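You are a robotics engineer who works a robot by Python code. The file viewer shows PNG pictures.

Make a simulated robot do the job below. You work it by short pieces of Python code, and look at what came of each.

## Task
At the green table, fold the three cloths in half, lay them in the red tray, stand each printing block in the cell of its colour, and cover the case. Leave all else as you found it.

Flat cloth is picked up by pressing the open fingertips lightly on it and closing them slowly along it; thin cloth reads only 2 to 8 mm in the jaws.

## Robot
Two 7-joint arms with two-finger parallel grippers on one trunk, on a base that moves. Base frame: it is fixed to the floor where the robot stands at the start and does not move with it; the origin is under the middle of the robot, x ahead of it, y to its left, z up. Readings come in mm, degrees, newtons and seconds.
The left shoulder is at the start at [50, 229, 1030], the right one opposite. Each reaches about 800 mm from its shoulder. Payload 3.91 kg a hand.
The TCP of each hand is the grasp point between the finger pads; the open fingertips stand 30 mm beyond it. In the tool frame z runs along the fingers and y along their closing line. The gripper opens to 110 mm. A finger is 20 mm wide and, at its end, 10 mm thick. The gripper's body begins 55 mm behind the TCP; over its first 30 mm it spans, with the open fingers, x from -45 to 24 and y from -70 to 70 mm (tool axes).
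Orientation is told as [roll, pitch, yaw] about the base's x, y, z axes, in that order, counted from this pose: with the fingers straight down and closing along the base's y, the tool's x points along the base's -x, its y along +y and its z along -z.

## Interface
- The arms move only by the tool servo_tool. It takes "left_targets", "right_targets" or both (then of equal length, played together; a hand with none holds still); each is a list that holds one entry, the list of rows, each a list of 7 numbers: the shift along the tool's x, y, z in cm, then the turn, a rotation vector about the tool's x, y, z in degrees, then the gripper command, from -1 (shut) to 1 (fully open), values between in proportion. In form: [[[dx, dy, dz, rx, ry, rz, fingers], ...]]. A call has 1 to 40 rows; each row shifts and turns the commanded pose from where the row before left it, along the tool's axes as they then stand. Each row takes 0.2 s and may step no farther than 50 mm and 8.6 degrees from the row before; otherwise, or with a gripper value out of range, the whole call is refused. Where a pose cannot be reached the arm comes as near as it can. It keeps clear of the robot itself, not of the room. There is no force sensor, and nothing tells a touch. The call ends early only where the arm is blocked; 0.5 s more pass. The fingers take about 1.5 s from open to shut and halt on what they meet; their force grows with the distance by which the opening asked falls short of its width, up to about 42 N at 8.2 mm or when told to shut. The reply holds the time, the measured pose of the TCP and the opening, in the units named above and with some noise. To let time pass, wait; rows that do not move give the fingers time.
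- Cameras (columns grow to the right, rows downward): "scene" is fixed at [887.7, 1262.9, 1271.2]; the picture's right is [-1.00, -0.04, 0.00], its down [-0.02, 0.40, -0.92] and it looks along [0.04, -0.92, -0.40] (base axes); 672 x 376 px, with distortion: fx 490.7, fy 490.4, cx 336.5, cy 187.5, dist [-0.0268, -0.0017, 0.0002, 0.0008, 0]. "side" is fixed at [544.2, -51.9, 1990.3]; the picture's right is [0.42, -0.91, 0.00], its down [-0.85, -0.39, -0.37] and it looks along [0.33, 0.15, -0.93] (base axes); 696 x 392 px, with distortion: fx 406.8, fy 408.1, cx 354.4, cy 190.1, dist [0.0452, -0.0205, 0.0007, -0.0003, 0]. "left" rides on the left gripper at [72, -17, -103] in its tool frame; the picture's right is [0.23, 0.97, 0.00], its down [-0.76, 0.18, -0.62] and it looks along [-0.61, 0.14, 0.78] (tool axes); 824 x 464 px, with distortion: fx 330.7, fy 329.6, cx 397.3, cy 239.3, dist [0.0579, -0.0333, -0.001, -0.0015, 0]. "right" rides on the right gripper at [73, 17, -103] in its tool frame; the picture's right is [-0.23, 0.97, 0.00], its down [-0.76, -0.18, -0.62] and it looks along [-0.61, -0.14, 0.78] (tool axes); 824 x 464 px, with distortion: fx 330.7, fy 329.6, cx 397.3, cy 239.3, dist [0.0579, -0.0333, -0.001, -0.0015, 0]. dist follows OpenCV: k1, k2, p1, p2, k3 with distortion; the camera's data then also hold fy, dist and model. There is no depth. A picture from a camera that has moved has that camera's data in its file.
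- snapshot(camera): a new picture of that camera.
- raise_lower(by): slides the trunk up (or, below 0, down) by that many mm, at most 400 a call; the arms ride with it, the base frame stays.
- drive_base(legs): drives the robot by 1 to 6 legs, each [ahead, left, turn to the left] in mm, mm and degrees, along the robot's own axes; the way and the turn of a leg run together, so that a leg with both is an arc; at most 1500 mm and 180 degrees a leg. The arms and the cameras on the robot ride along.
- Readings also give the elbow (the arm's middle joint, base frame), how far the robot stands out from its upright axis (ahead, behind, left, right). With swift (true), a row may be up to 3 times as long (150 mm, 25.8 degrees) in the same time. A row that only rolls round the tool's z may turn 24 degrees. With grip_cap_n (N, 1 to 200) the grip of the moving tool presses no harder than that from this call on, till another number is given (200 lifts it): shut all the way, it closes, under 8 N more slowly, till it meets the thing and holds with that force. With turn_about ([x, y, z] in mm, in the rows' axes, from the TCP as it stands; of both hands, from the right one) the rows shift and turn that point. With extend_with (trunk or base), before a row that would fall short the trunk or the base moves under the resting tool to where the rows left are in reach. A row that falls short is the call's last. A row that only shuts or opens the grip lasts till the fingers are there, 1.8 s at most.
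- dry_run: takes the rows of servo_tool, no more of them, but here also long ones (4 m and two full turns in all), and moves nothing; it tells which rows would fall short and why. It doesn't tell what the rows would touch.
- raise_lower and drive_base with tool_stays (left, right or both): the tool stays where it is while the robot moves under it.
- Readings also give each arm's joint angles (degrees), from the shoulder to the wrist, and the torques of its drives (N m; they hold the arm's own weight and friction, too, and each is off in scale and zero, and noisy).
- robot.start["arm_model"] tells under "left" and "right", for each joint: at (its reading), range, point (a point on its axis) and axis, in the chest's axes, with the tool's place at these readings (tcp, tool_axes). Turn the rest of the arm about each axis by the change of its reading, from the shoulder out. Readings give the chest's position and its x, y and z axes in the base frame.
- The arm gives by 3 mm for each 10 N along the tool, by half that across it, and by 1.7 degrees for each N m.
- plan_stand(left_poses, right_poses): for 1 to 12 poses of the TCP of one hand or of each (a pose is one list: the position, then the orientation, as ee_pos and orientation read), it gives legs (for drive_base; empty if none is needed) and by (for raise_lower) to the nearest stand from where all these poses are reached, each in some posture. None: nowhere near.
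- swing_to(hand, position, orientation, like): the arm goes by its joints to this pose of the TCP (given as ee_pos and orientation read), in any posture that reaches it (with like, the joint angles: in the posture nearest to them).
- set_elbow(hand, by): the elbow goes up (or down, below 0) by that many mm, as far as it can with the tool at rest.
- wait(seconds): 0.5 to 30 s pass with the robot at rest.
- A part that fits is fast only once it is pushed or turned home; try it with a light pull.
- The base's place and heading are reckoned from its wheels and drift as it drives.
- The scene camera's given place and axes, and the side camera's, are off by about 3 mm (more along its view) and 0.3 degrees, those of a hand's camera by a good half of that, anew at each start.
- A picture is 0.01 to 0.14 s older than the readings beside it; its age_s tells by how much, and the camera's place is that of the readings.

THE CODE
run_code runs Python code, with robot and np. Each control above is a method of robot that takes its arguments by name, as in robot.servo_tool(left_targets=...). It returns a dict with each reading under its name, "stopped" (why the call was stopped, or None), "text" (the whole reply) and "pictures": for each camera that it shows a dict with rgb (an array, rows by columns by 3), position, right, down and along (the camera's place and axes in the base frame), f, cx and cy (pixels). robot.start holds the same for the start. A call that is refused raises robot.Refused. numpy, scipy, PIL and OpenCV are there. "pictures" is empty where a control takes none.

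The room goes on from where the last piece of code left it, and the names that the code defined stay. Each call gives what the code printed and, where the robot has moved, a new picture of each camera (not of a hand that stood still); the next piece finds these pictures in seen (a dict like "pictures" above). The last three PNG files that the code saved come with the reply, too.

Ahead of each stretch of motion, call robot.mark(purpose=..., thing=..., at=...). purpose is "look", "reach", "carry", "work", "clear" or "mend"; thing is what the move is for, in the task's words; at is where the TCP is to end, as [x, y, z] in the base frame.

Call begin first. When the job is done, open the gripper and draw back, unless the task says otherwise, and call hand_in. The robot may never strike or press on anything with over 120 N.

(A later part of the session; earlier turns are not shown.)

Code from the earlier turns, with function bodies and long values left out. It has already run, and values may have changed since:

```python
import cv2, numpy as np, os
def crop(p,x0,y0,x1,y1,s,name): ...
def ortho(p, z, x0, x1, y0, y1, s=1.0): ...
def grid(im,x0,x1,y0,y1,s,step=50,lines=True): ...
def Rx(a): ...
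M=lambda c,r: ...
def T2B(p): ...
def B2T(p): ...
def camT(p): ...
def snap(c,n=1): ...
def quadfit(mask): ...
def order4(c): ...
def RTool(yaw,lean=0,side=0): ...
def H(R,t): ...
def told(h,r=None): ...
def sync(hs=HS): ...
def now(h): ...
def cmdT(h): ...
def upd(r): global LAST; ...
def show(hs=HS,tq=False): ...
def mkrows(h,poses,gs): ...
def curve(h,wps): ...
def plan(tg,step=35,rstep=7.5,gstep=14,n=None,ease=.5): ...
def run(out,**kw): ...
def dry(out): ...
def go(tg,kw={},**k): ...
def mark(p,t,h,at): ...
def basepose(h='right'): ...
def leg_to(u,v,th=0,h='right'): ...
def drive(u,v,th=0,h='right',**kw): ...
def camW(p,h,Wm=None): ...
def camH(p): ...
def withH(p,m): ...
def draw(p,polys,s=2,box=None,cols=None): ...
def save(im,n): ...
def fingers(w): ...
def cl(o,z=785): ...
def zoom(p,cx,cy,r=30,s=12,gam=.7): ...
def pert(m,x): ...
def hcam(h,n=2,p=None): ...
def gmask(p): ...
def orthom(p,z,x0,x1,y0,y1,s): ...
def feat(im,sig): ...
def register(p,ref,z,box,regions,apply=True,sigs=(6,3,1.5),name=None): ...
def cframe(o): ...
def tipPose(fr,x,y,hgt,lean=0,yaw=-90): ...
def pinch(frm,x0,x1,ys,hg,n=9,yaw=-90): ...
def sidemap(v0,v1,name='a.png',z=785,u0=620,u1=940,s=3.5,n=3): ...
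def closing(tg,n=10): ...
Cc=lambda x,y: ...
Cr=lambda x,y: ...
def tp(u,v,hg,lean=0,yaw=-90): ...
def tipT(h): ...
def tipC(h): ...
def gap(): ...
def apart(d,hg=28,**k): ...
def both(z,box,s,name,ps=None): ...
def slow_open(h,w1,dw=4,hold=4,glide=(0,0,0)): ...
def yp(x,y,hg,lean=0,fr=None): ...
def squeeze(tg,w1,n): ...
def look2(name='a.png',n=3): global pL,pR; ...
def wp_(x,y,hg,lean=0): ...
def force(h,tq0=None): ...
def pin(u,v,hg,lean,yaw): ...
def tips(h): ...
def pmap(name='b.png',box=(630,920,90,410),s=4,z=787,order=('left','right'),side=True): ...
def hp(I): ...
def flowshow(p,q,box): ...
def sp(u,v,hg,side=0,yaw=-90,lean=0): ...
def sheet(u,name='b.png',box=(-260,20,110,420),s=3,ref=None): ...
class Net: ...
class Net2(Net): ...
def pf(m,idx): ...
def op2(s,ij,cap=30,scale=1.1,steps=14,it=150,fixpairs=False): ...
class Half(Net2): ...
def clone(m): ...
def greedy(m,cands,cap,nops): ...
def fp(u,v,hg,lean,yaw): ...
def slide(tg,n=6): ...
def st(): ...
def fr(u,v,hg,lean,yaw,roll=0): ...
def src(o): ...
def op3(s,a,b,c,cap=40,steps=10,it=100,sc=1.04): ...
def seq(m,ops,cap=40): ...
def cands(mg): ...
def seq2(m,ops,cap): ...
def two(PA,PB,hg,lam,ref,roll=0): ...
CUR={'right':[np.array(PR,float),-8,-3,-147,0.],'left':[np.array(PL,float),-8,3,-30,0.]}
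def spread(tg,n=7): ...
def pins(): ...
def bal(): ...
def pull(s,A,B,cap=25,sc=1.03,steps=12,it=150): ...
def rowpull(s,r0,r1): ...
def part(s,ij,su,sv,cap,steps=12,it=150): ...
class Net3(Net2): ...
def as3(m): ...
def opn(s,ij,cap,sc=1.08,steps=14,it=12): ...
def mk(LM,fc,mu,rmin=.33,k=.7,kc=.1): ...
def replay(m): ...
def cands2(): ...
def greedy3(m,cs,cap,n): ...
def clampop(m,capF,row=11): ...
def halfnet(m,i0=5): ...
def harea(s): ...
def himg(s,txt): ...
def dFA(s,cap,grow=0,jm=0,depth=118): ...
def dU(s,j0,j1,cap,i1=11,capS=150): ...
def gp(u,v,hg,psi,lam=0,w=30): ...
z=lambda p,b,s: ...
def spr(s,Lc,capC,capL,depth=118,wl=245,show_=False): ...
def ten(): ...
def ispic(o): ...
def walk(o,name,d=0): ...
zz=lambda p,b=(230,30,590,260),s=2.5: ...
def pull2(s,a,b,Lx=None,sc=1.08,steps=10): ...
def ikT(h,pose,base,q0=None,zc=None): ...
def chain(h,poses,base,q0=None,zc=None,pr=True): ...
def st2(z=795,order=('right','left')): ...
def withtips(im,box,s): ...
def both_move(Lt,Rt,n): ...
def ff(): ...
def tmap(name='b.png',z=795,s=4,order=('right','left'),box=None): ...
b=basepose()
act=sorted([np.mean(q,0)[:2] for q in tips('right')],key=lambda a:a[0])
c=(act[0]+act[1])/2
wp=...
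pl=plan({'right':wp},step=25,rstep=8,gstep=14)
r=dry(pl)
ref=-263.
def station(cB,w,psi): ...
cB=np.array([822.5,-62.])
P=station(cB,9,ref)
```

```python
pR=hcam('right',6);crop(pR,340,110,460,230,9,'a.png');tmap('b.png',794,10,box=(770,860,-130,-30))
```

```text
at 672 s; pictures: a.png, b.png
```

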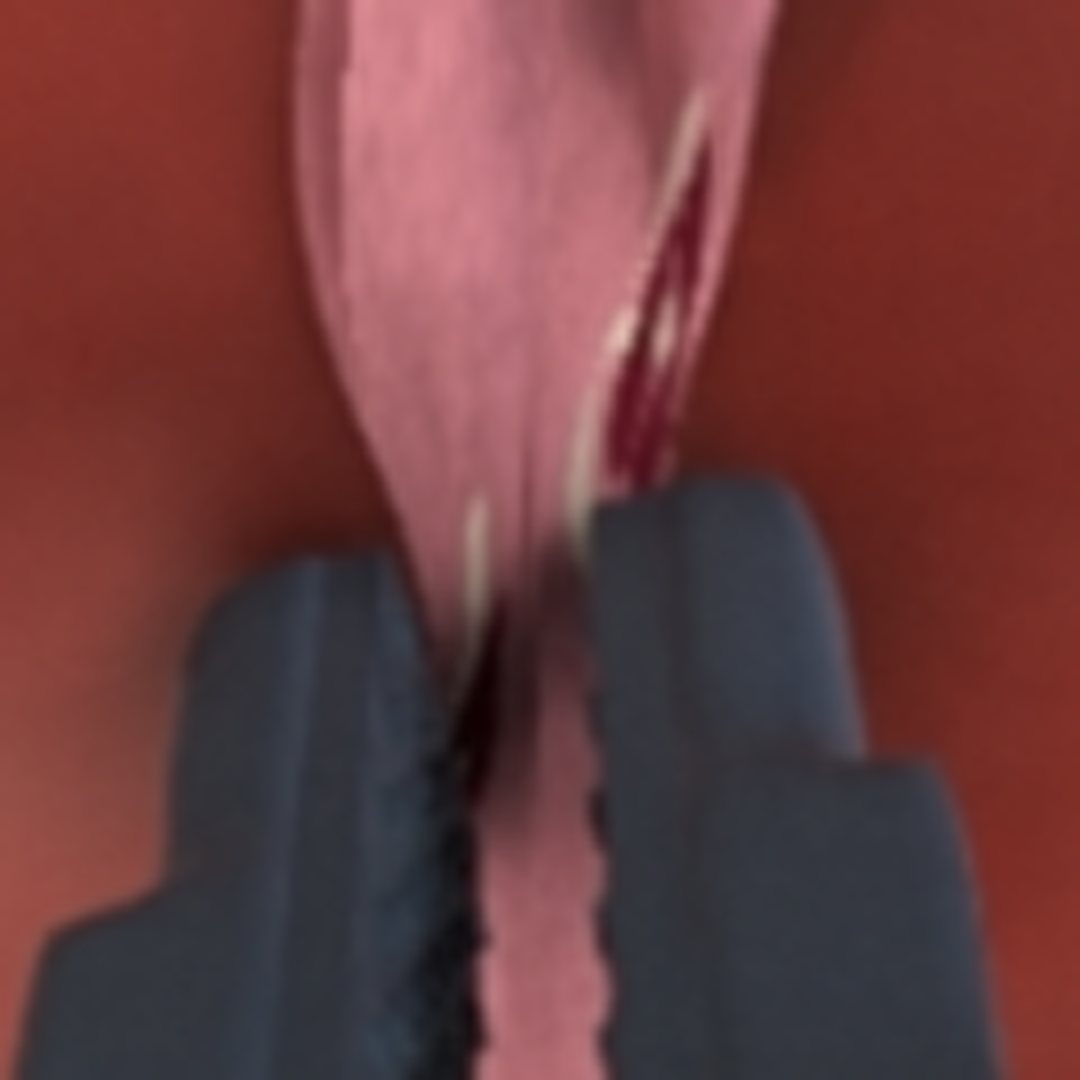

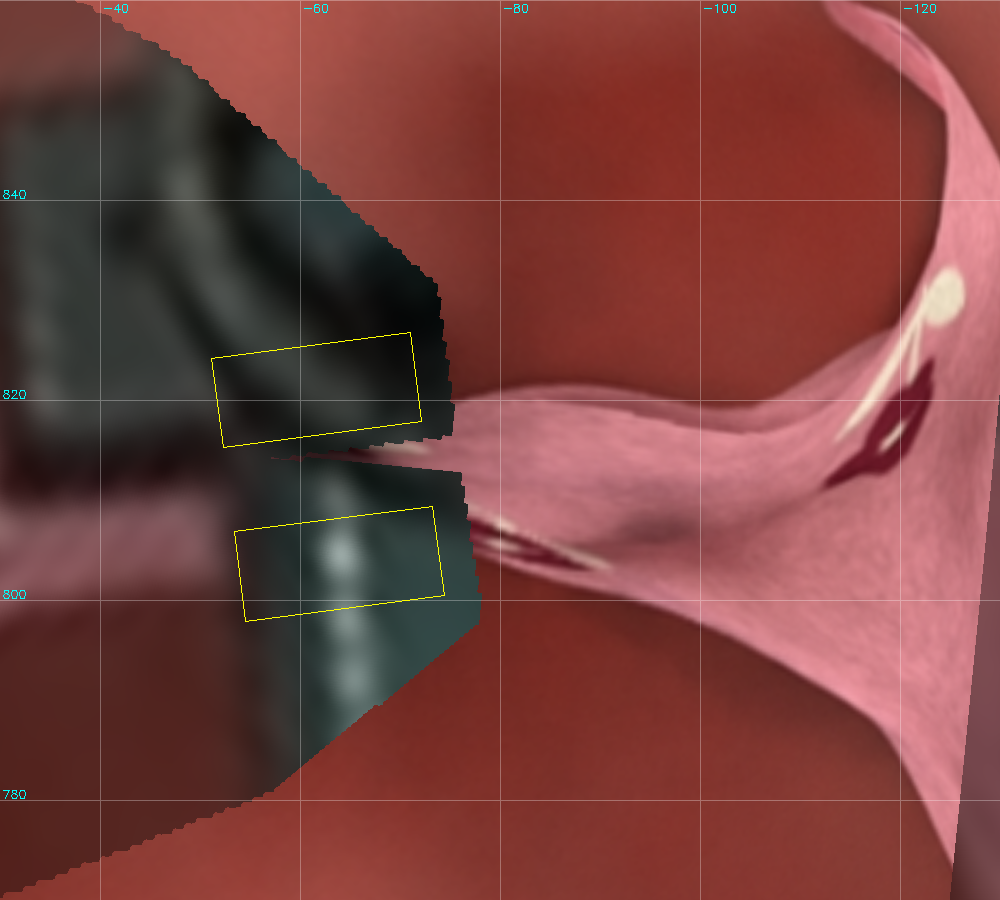

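```python
P0=CUR['right'][0]
P=station(np.array([817.5,-66.]),2.5,ref)
go({'right':[two(*P0,8,0,ref),two(*P0,22,0,ref),two(*P,22,0,ref)]},step=12,gstep=8,ease=.3)
CUR['right']=[P,22,0,ref,0]
pR=hcam('right',6);crop(pR,320,90,480,300,6,'a.png');tmap('b.png',794,10,box=(770,860,-130,-30));show(['right'])
```

```text
right T [810.1 -66.9 835.9] rpy [ 0.   0.1 97. ] lag [-2.  -0.2 -1.1] w 2.3 q [ 87.9  16.7 -99.7  94.6 -92.7  80.1 161.2] elb [ 733. -351. 1078.] 
t 676.5 chest [ 378.   -51.4 1092.8]
at 678 s; pictures: scene, right, side, a.png, b.png
```

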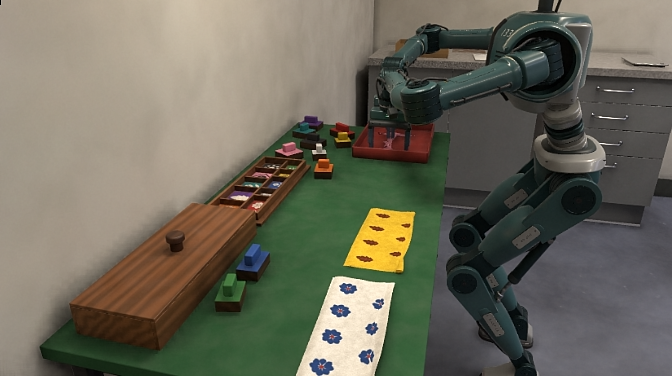

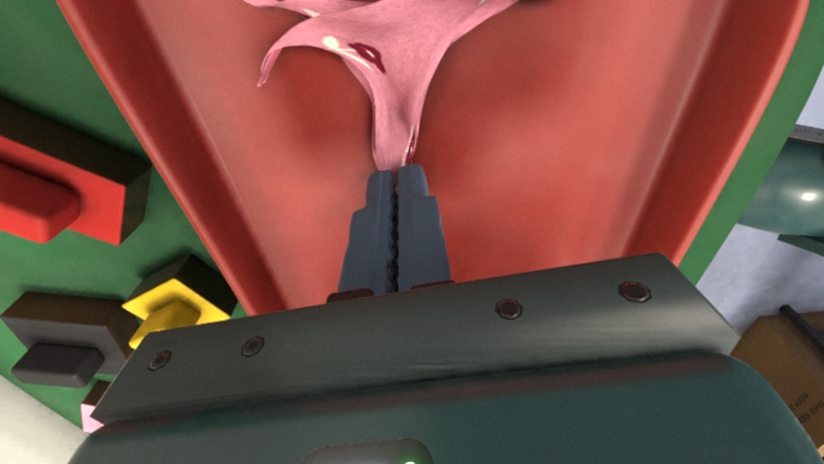

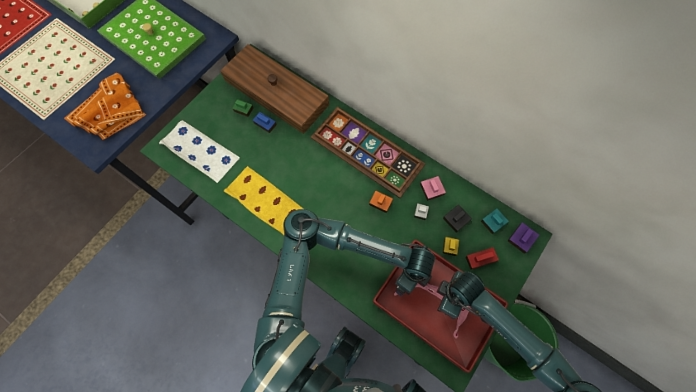

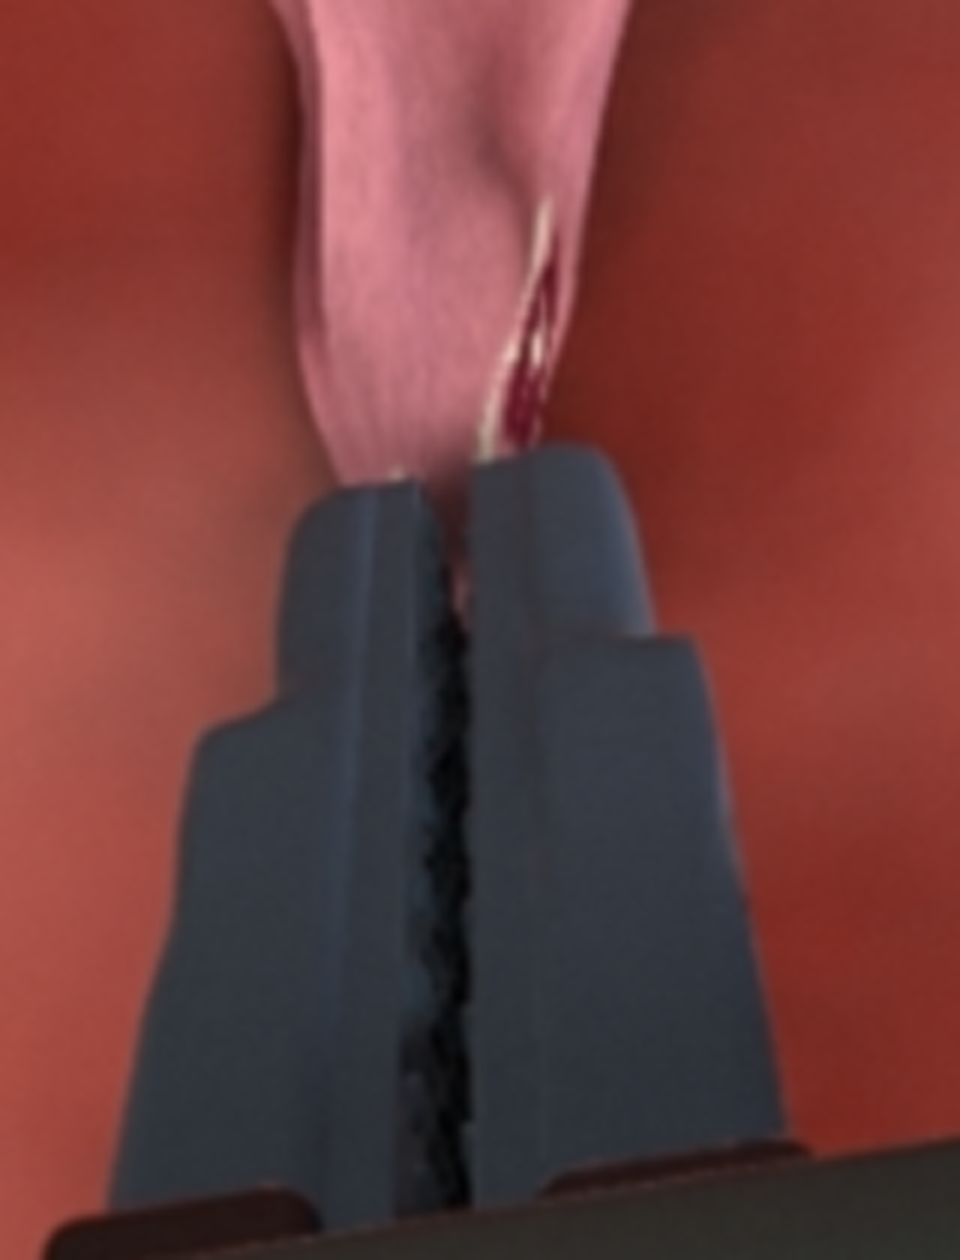

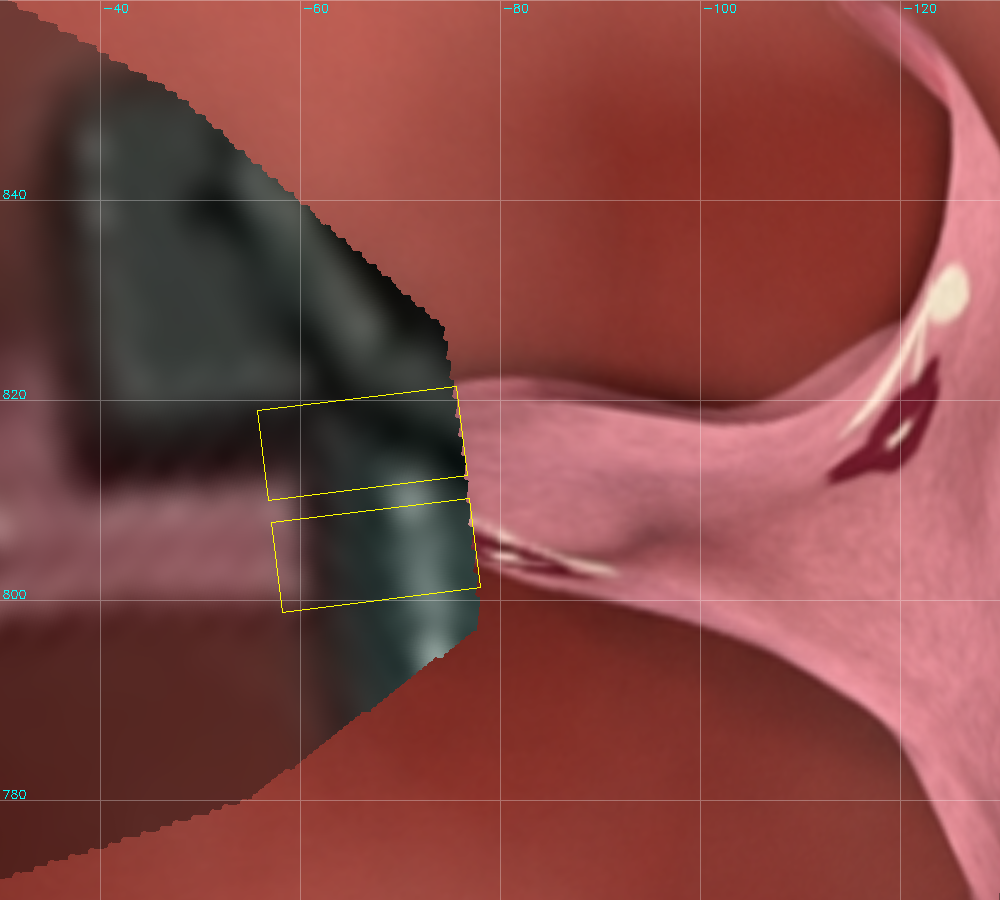

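```python
cB=np.array([818.2,-67.]);P=station(cB,2.5,ref)
spread({'right':(P,11,0,0)},n=2)
spread({'right':(P,-10,0,0)},n=3)
ff();pR=hcam('right',3);crop(pR,320,90,480,300,4,'c.png')
spread({'right':(station(cB,34,ref),-10,0,0)},n=6)
ff();look2('a.png',2)
```

```text
FL [ 2.1  2.1 39. ] FR [ -7.2 -10.2  35.8] wR 2.3
FL [-2.3  3.1 41.4] FR [10.6 -1.8 29.1] wR 32.4
at 685 s; pictures: scene, right, side, c.png, a.png
```

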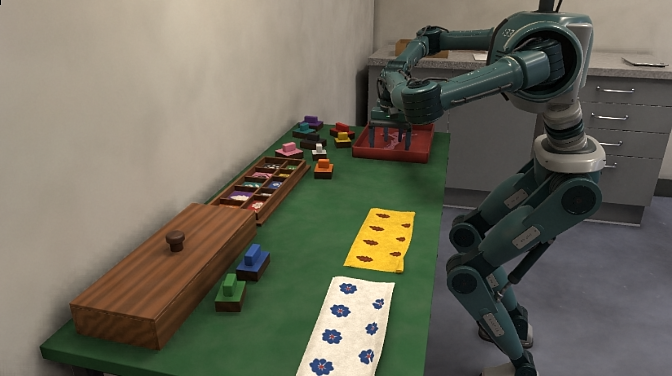

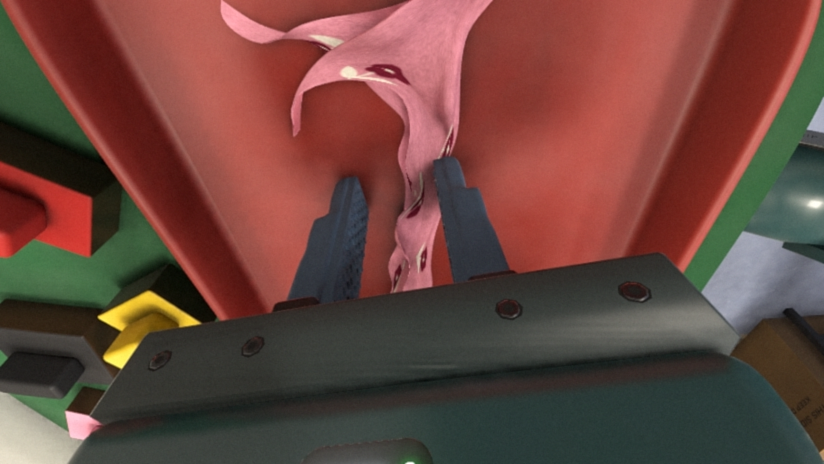

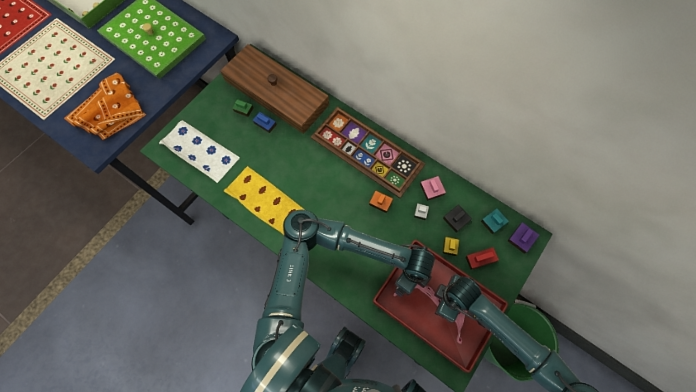

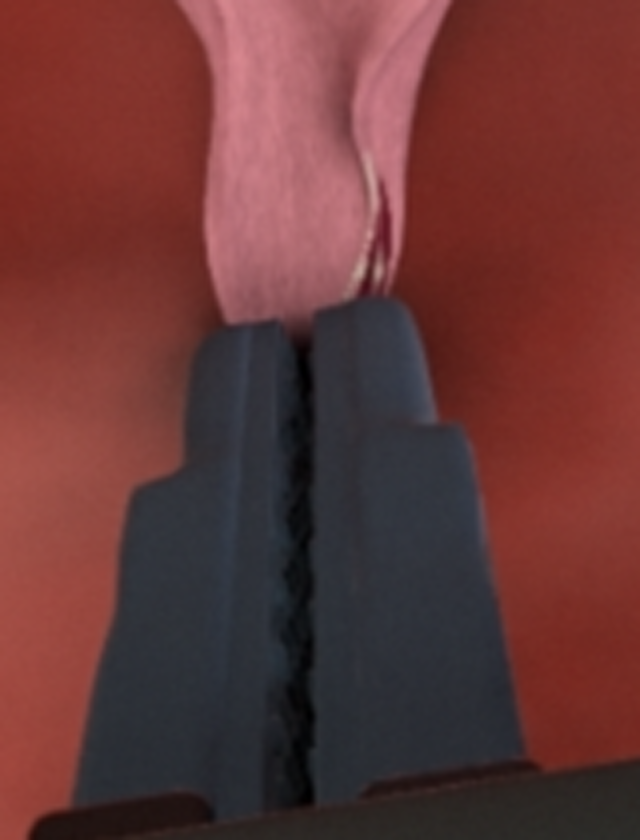

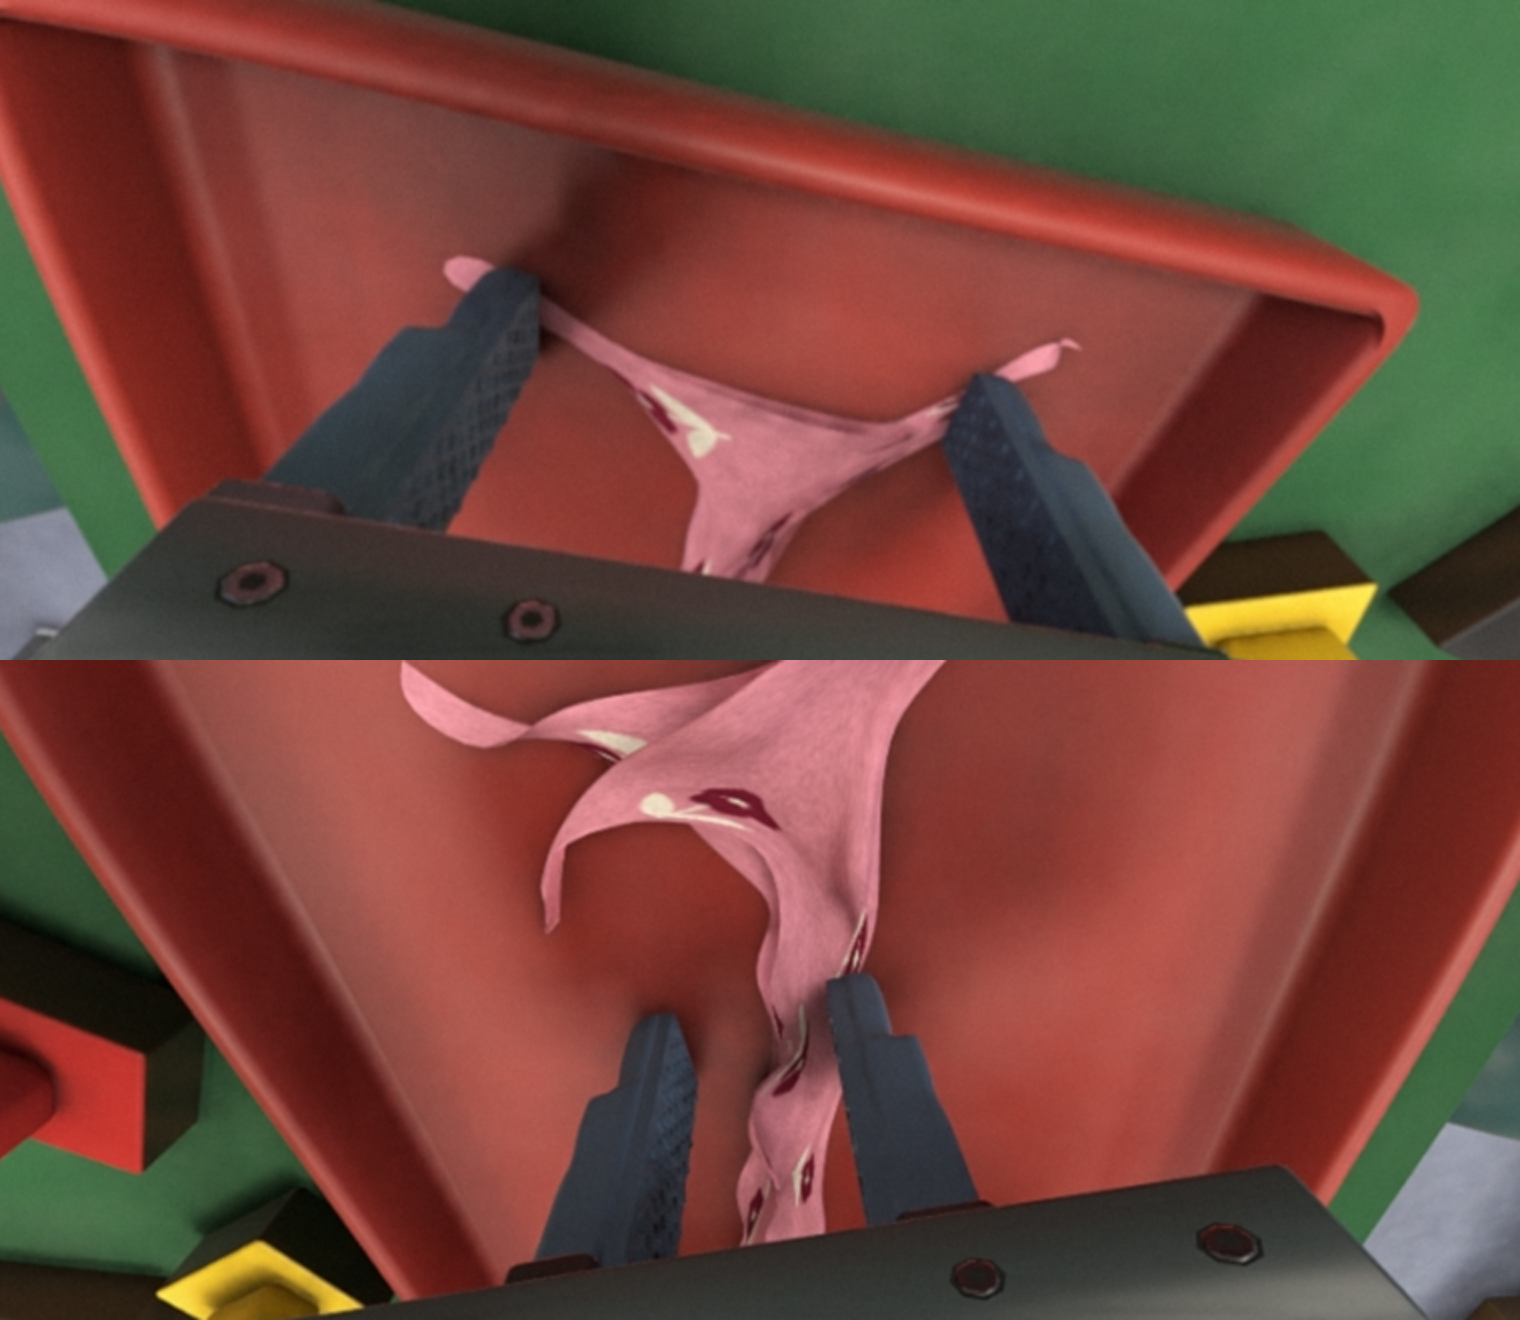

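```python
b=basepose()
def edgepins(PA,PB,hg,lam,ref,roll=0):
    """like two(), but PA, PB are where the low edges of the tilted fingertips touch"""
    p,R,w=two(PA,PB,hg,lam,ref,roll)
    return p-np.r_[10*R[:2,0],0]*np.sign(lam),R,w
fr=edgepins((832,5),(832,-100),5,30,-180);nl=edgepins((815,-10),(815,-85),5,32,0)
print(fr[0],fr[1].round(2),nl[0],nl[1].round(2))
chain('right',[gp(830,-75,50,-240,10),gp(850,-55,40,-200,22),fr],b)
chain('left',[gp(790,45,50,-70,5),gp(760,0,50,-30,20),gp(780,-45,35,0,30),nl,edgepins((730,-10),(730,-85),5,15,0)],b)
def boxpts(pose,w=100):
    p,R=pose[0],pose[1];pts=[(x,y,z) for x in(-45,24) for y in(-70,70) for z in(-55,-85)]
    return np.array([p+R@np.array(q) for q in pts])
print(boxpts(fr)[:,0].min(),boxpts(nl)[:,0].max(), fr[0]+fr[1]@np.array([73,17,-103]), nl[0]+nl[1]@np.array([72,-17,-103]))
```

```text
[838.3 -47.5 821. ] [[ 0.9  0.  -0.5]
 [ 0.  -1.  -0. ]
 [-0.5  0.  -0.9]] [807.6 -47.5 820.7] [[-0.8  0.   0.5]
 [ 0.   1.   0. ]
 [-0.5  0.  -0.8]]
right [833. -80. 866.] [ 87.  22. -92.  91. -85.  81. 128.] 0.0 0.0
right [861. -59. 857.] [ 82.   9. -87.  63. -76.  94.  74.] 0.0 0.0
right [838. -48. 821.] [ 79.   1. -90.  51. -76. 102.  52.] 0.0 0.0
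left [789.  47. 866.] [ 75.  36. -79. 112.  79. -92.   4.] 0.0 0.0
left [751.   5. 867.] [ 65.  33. -74. 128.  57. -93.  57.] 0.0 0.0
left [765. -45. 851.] [  61.   16.  -79.  121.   36. -107.   90.] 0.0 0.0
left [808. -48. 821.] [ 61.  17. -82. 112.  31. -98.  86.] 0.0 0.0
left [732. -48. 822.] [  57.   16.  -76.  118.   47. -107.   89.] 0.0 0.0
826.8686027918558 816.5995078287809 [953.1 -64.5 873.7] [691.9 -64.5 869.9]
at 685 s; pictures: none, as the robot has not moved
```

```python
mark('mend','pink cloth: take both long edges to spread it','right',[850,-50,850])
P=CUR['right'][0]
spread({'right':(P,-4,0,-5)},n=1)
spread({'right':(P+np.array([40,3]),-4,0,-5)},n=5)
aL=sorted([np.mean(q,0)[:2] for q in tips('left')],key=lambda a:a[0]);aR=sorted([np.mean(q,0)[:2] for q in tips('right')],key=lambda a:a[0]);rl=CUR['left'][3]
print(aL,aR)
cL=(aL[0]+aL[1])/2;cR=(aR[0]+aR[1])/2
wl=[two(*aL,7,0,rl),two(*aL,28,0,rl),gp(cL[0]-12,cL[1],52,-70,6,88),gp(765,15,52,-35,18,80),gp(770,-35,42,-5,28,70),gp(775,-45,36,0,31,68)]
wr=[two(*aR,9,0,ref,-4),two(*aR,28,0,ref),gp(cR[0]+14,cR[1]-8,52,-243,6,50),gp(845,-75,52,-213,17,70),gp(848,-55,42,-185,27,90),gp(846,-48,36,-180,29,95)]
pl=plan({'left':wl,'right':wr},step=25,rstep=7.5,gstep=14);r=dry(pl)
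if 'every row' in r['text']:
    run(pl);show();look2('a.png',3);tmap('b.png',794,5)
```

```text
[array([744.9,  49.4]), array([846.6,  47.3])] [array([808.1, -67.4]), array([851.9, -61.8])]
17 rows: every row is in reach
left T [758.8 -44.9 849.8] rpy [  0.2 -31.   -0.1] lag [-0.7  0.1 -2.1] w 67.6 q [  64.4   17.8  -84.5  122.2   36.3 -105.3   94.9] elb [705. 249. 966.] 
right T [860.  -48.6 849.5] rpy [  -0.2  -28.9 -179.9] lag [-0.5 -0.6 -2.5] w 95.0 q [ 81.8  -0.8 -90.9  46.7 -73.8 103.1  49.1] elb [ 737. -256. 1050.] 
t 691.1 chest [ 380.6  -50.9 1094.2]
at 691 s; pictures: scene, right, left, side, a.png, b.png
```

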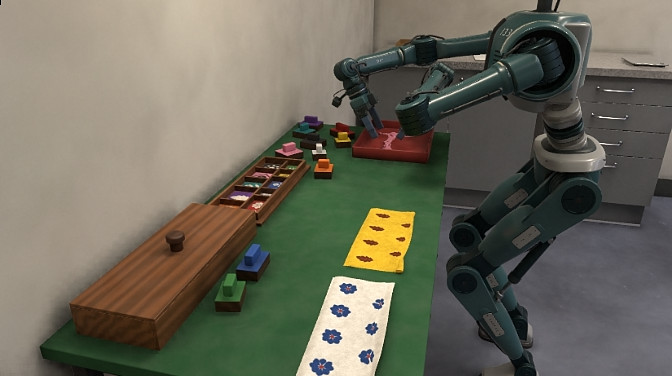

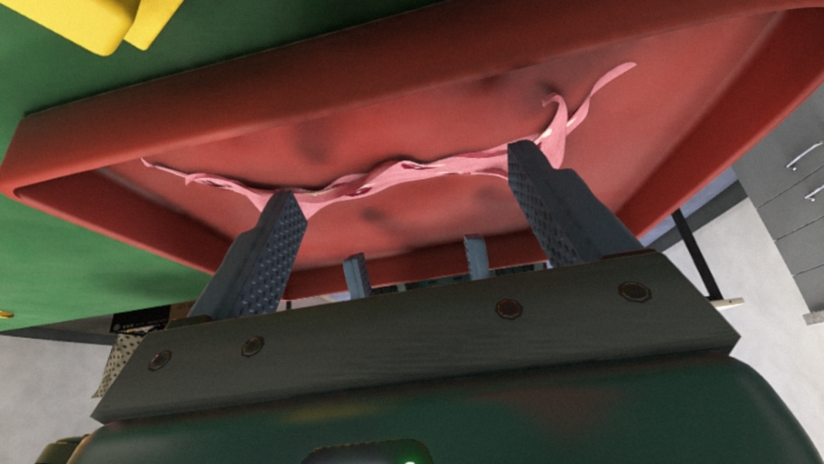

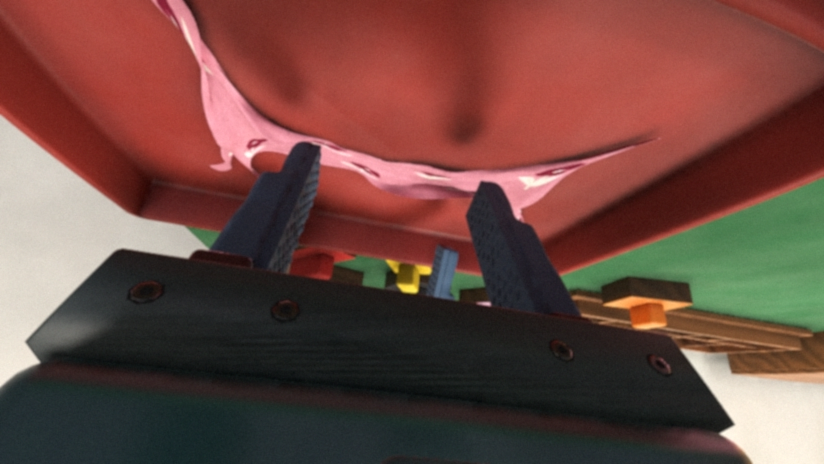

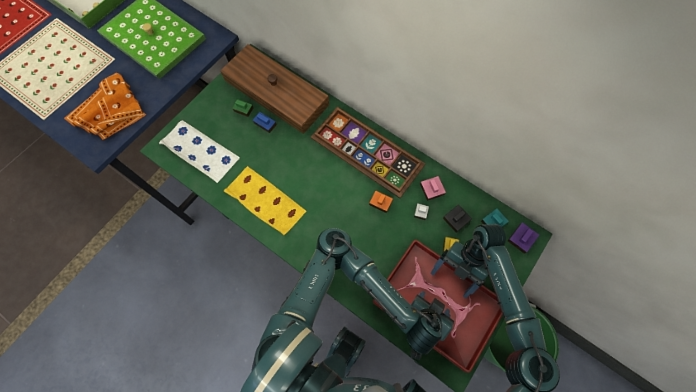

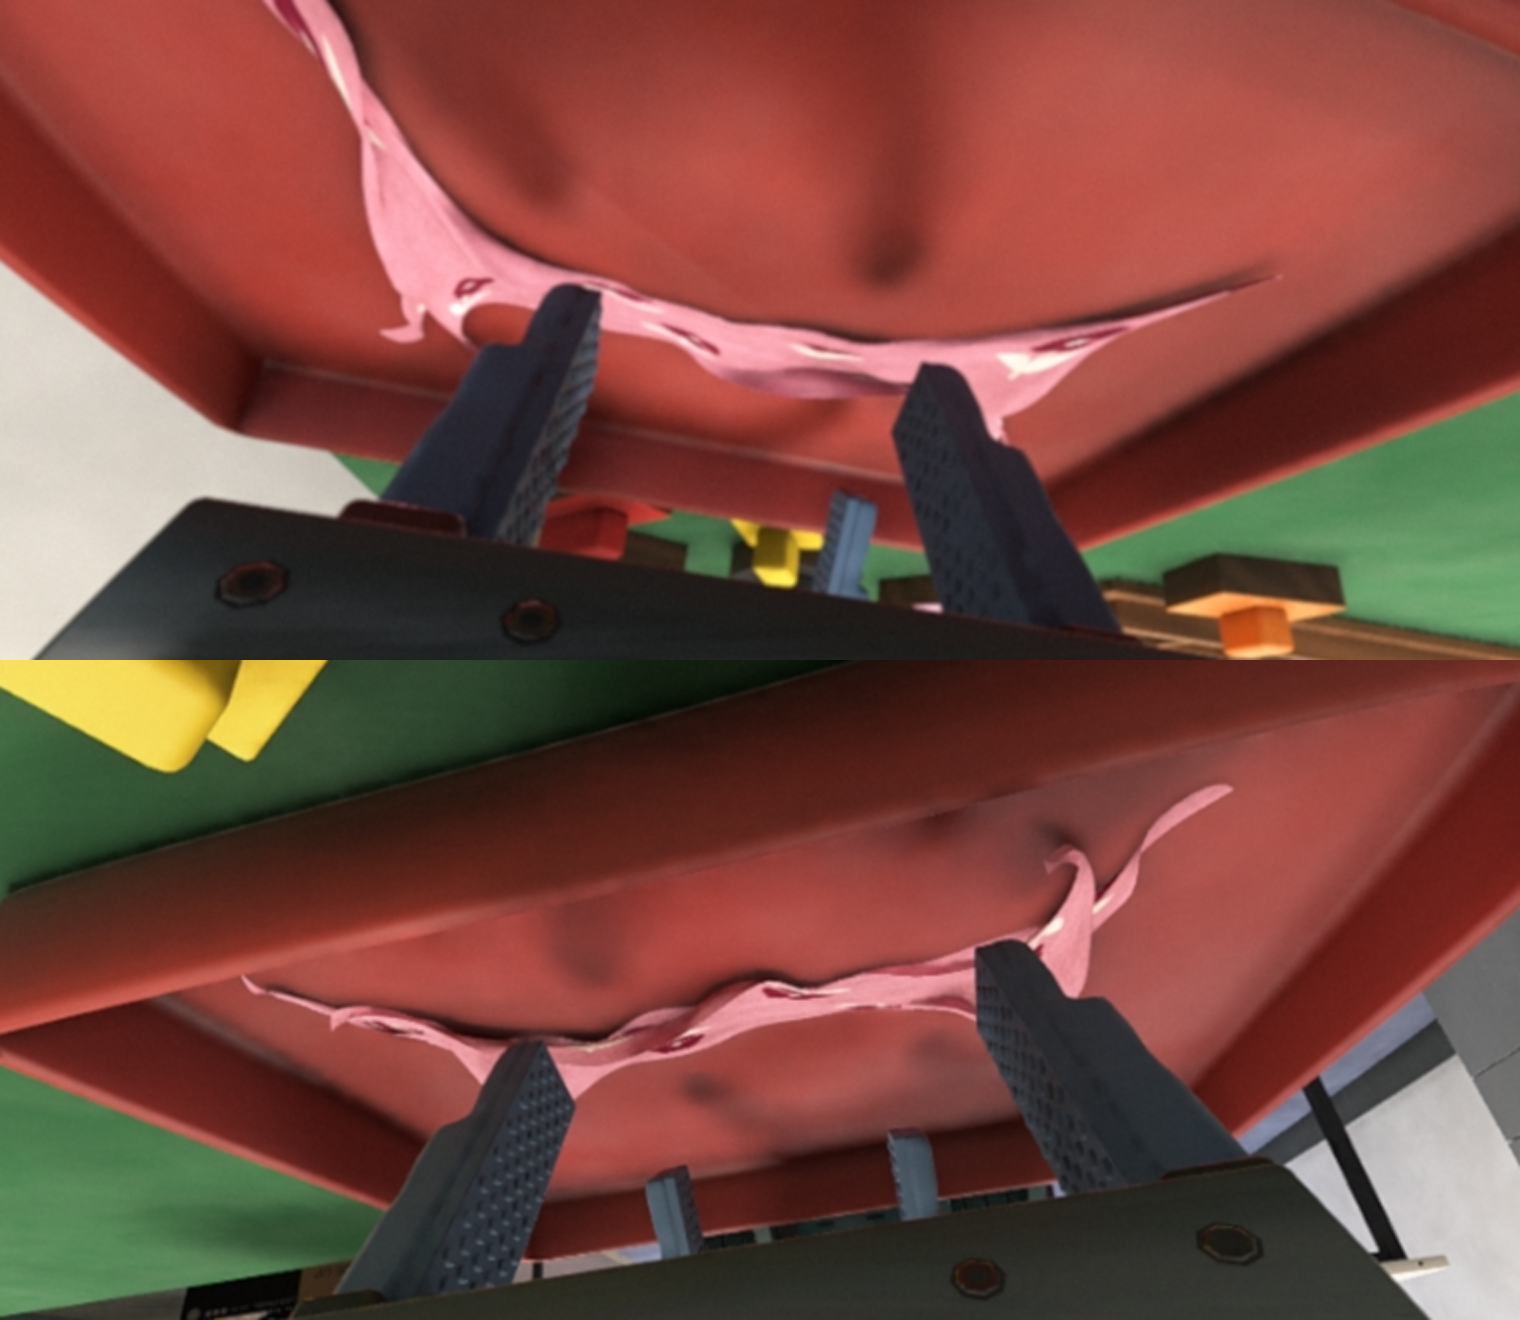

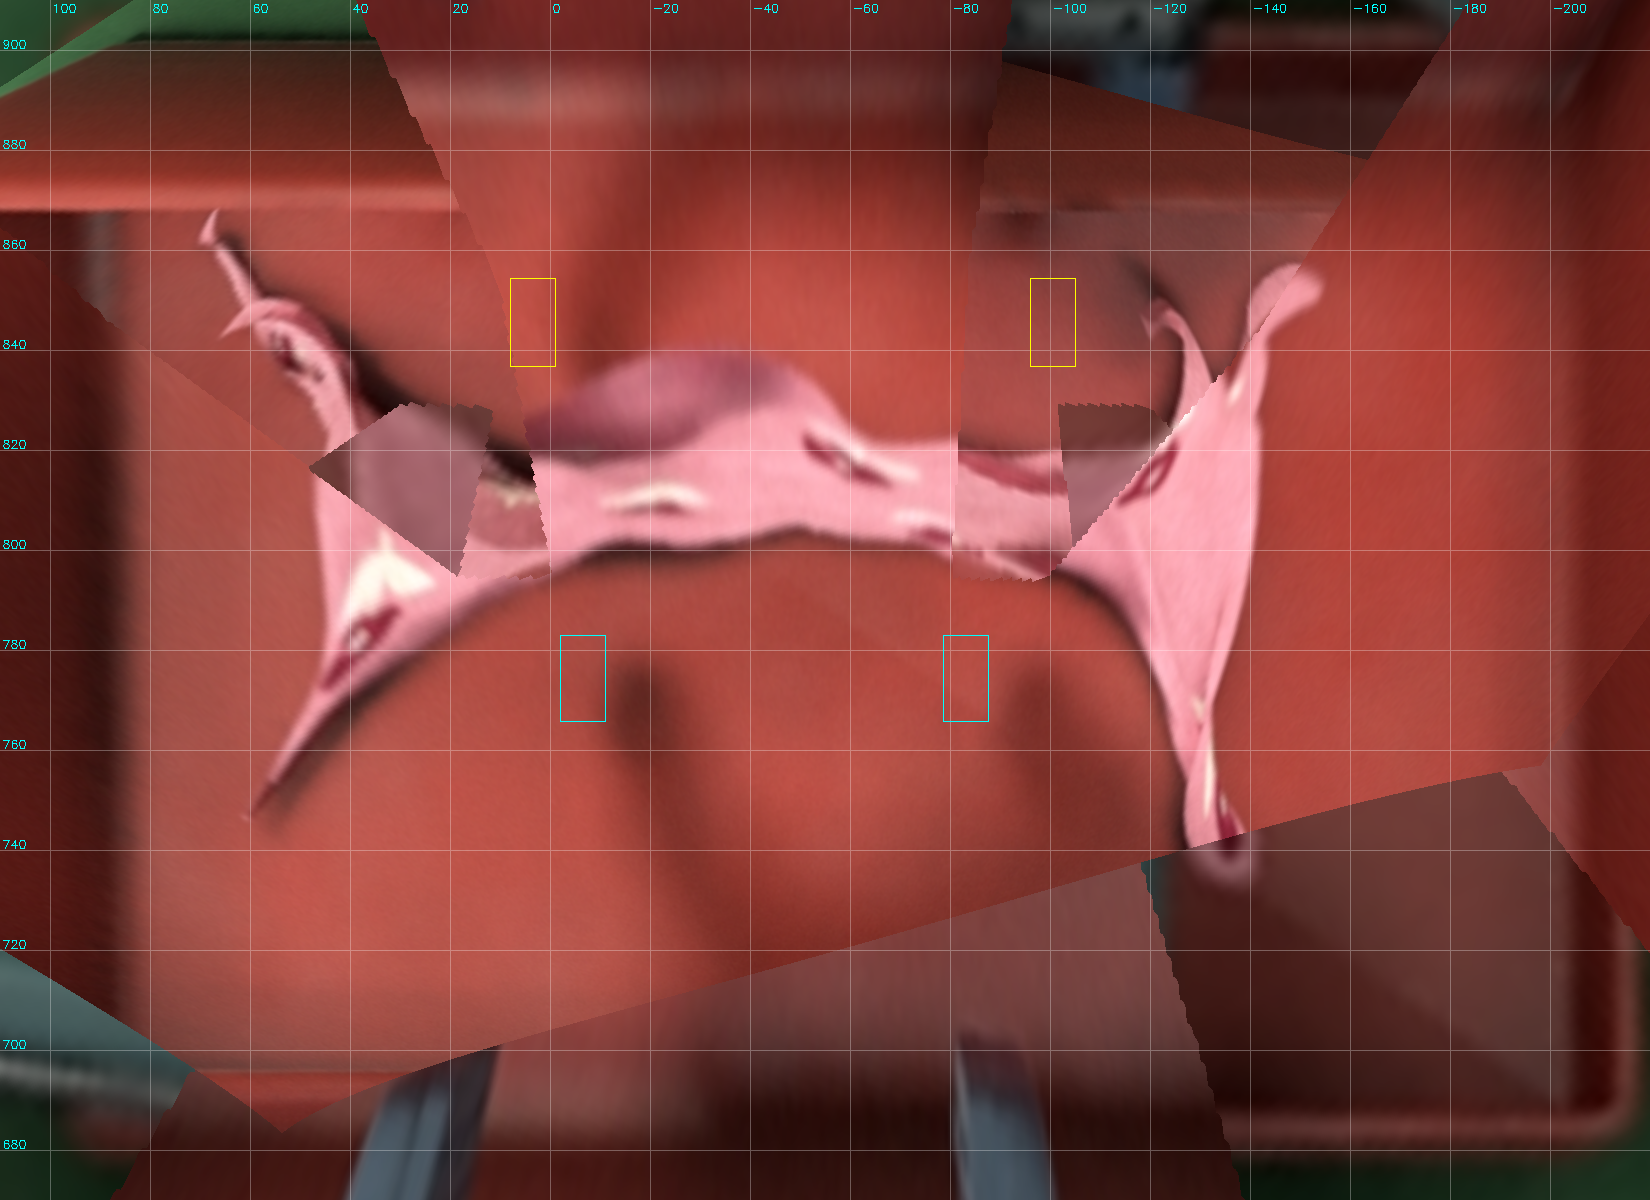

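```python
pL,pR=hcam('left',6),hcam('right',6);sd=camT(snap('side',8))
box=(770,860,-150,70)
ims=[grid(ortho(p,794,*box,7),*box,7,10) for p in (camW(pL,'left'),camW(pR,'right'),sd)]
save(np.vstack(ims),'b.png')
save(np.vstack([cv2.resize(pL['rgb'][110:230,230:570],None,fx=5,fy=5,interpolation=cv2.INTER_CUBIC),cv2.resize(pR['rgb'][110:230,230:570],None,fx=5,fy=5,interpolation=cv2.INTER_CUBIC)]),'a.png')
```

```text
at 691 s; pictures: b.png, a.png
```

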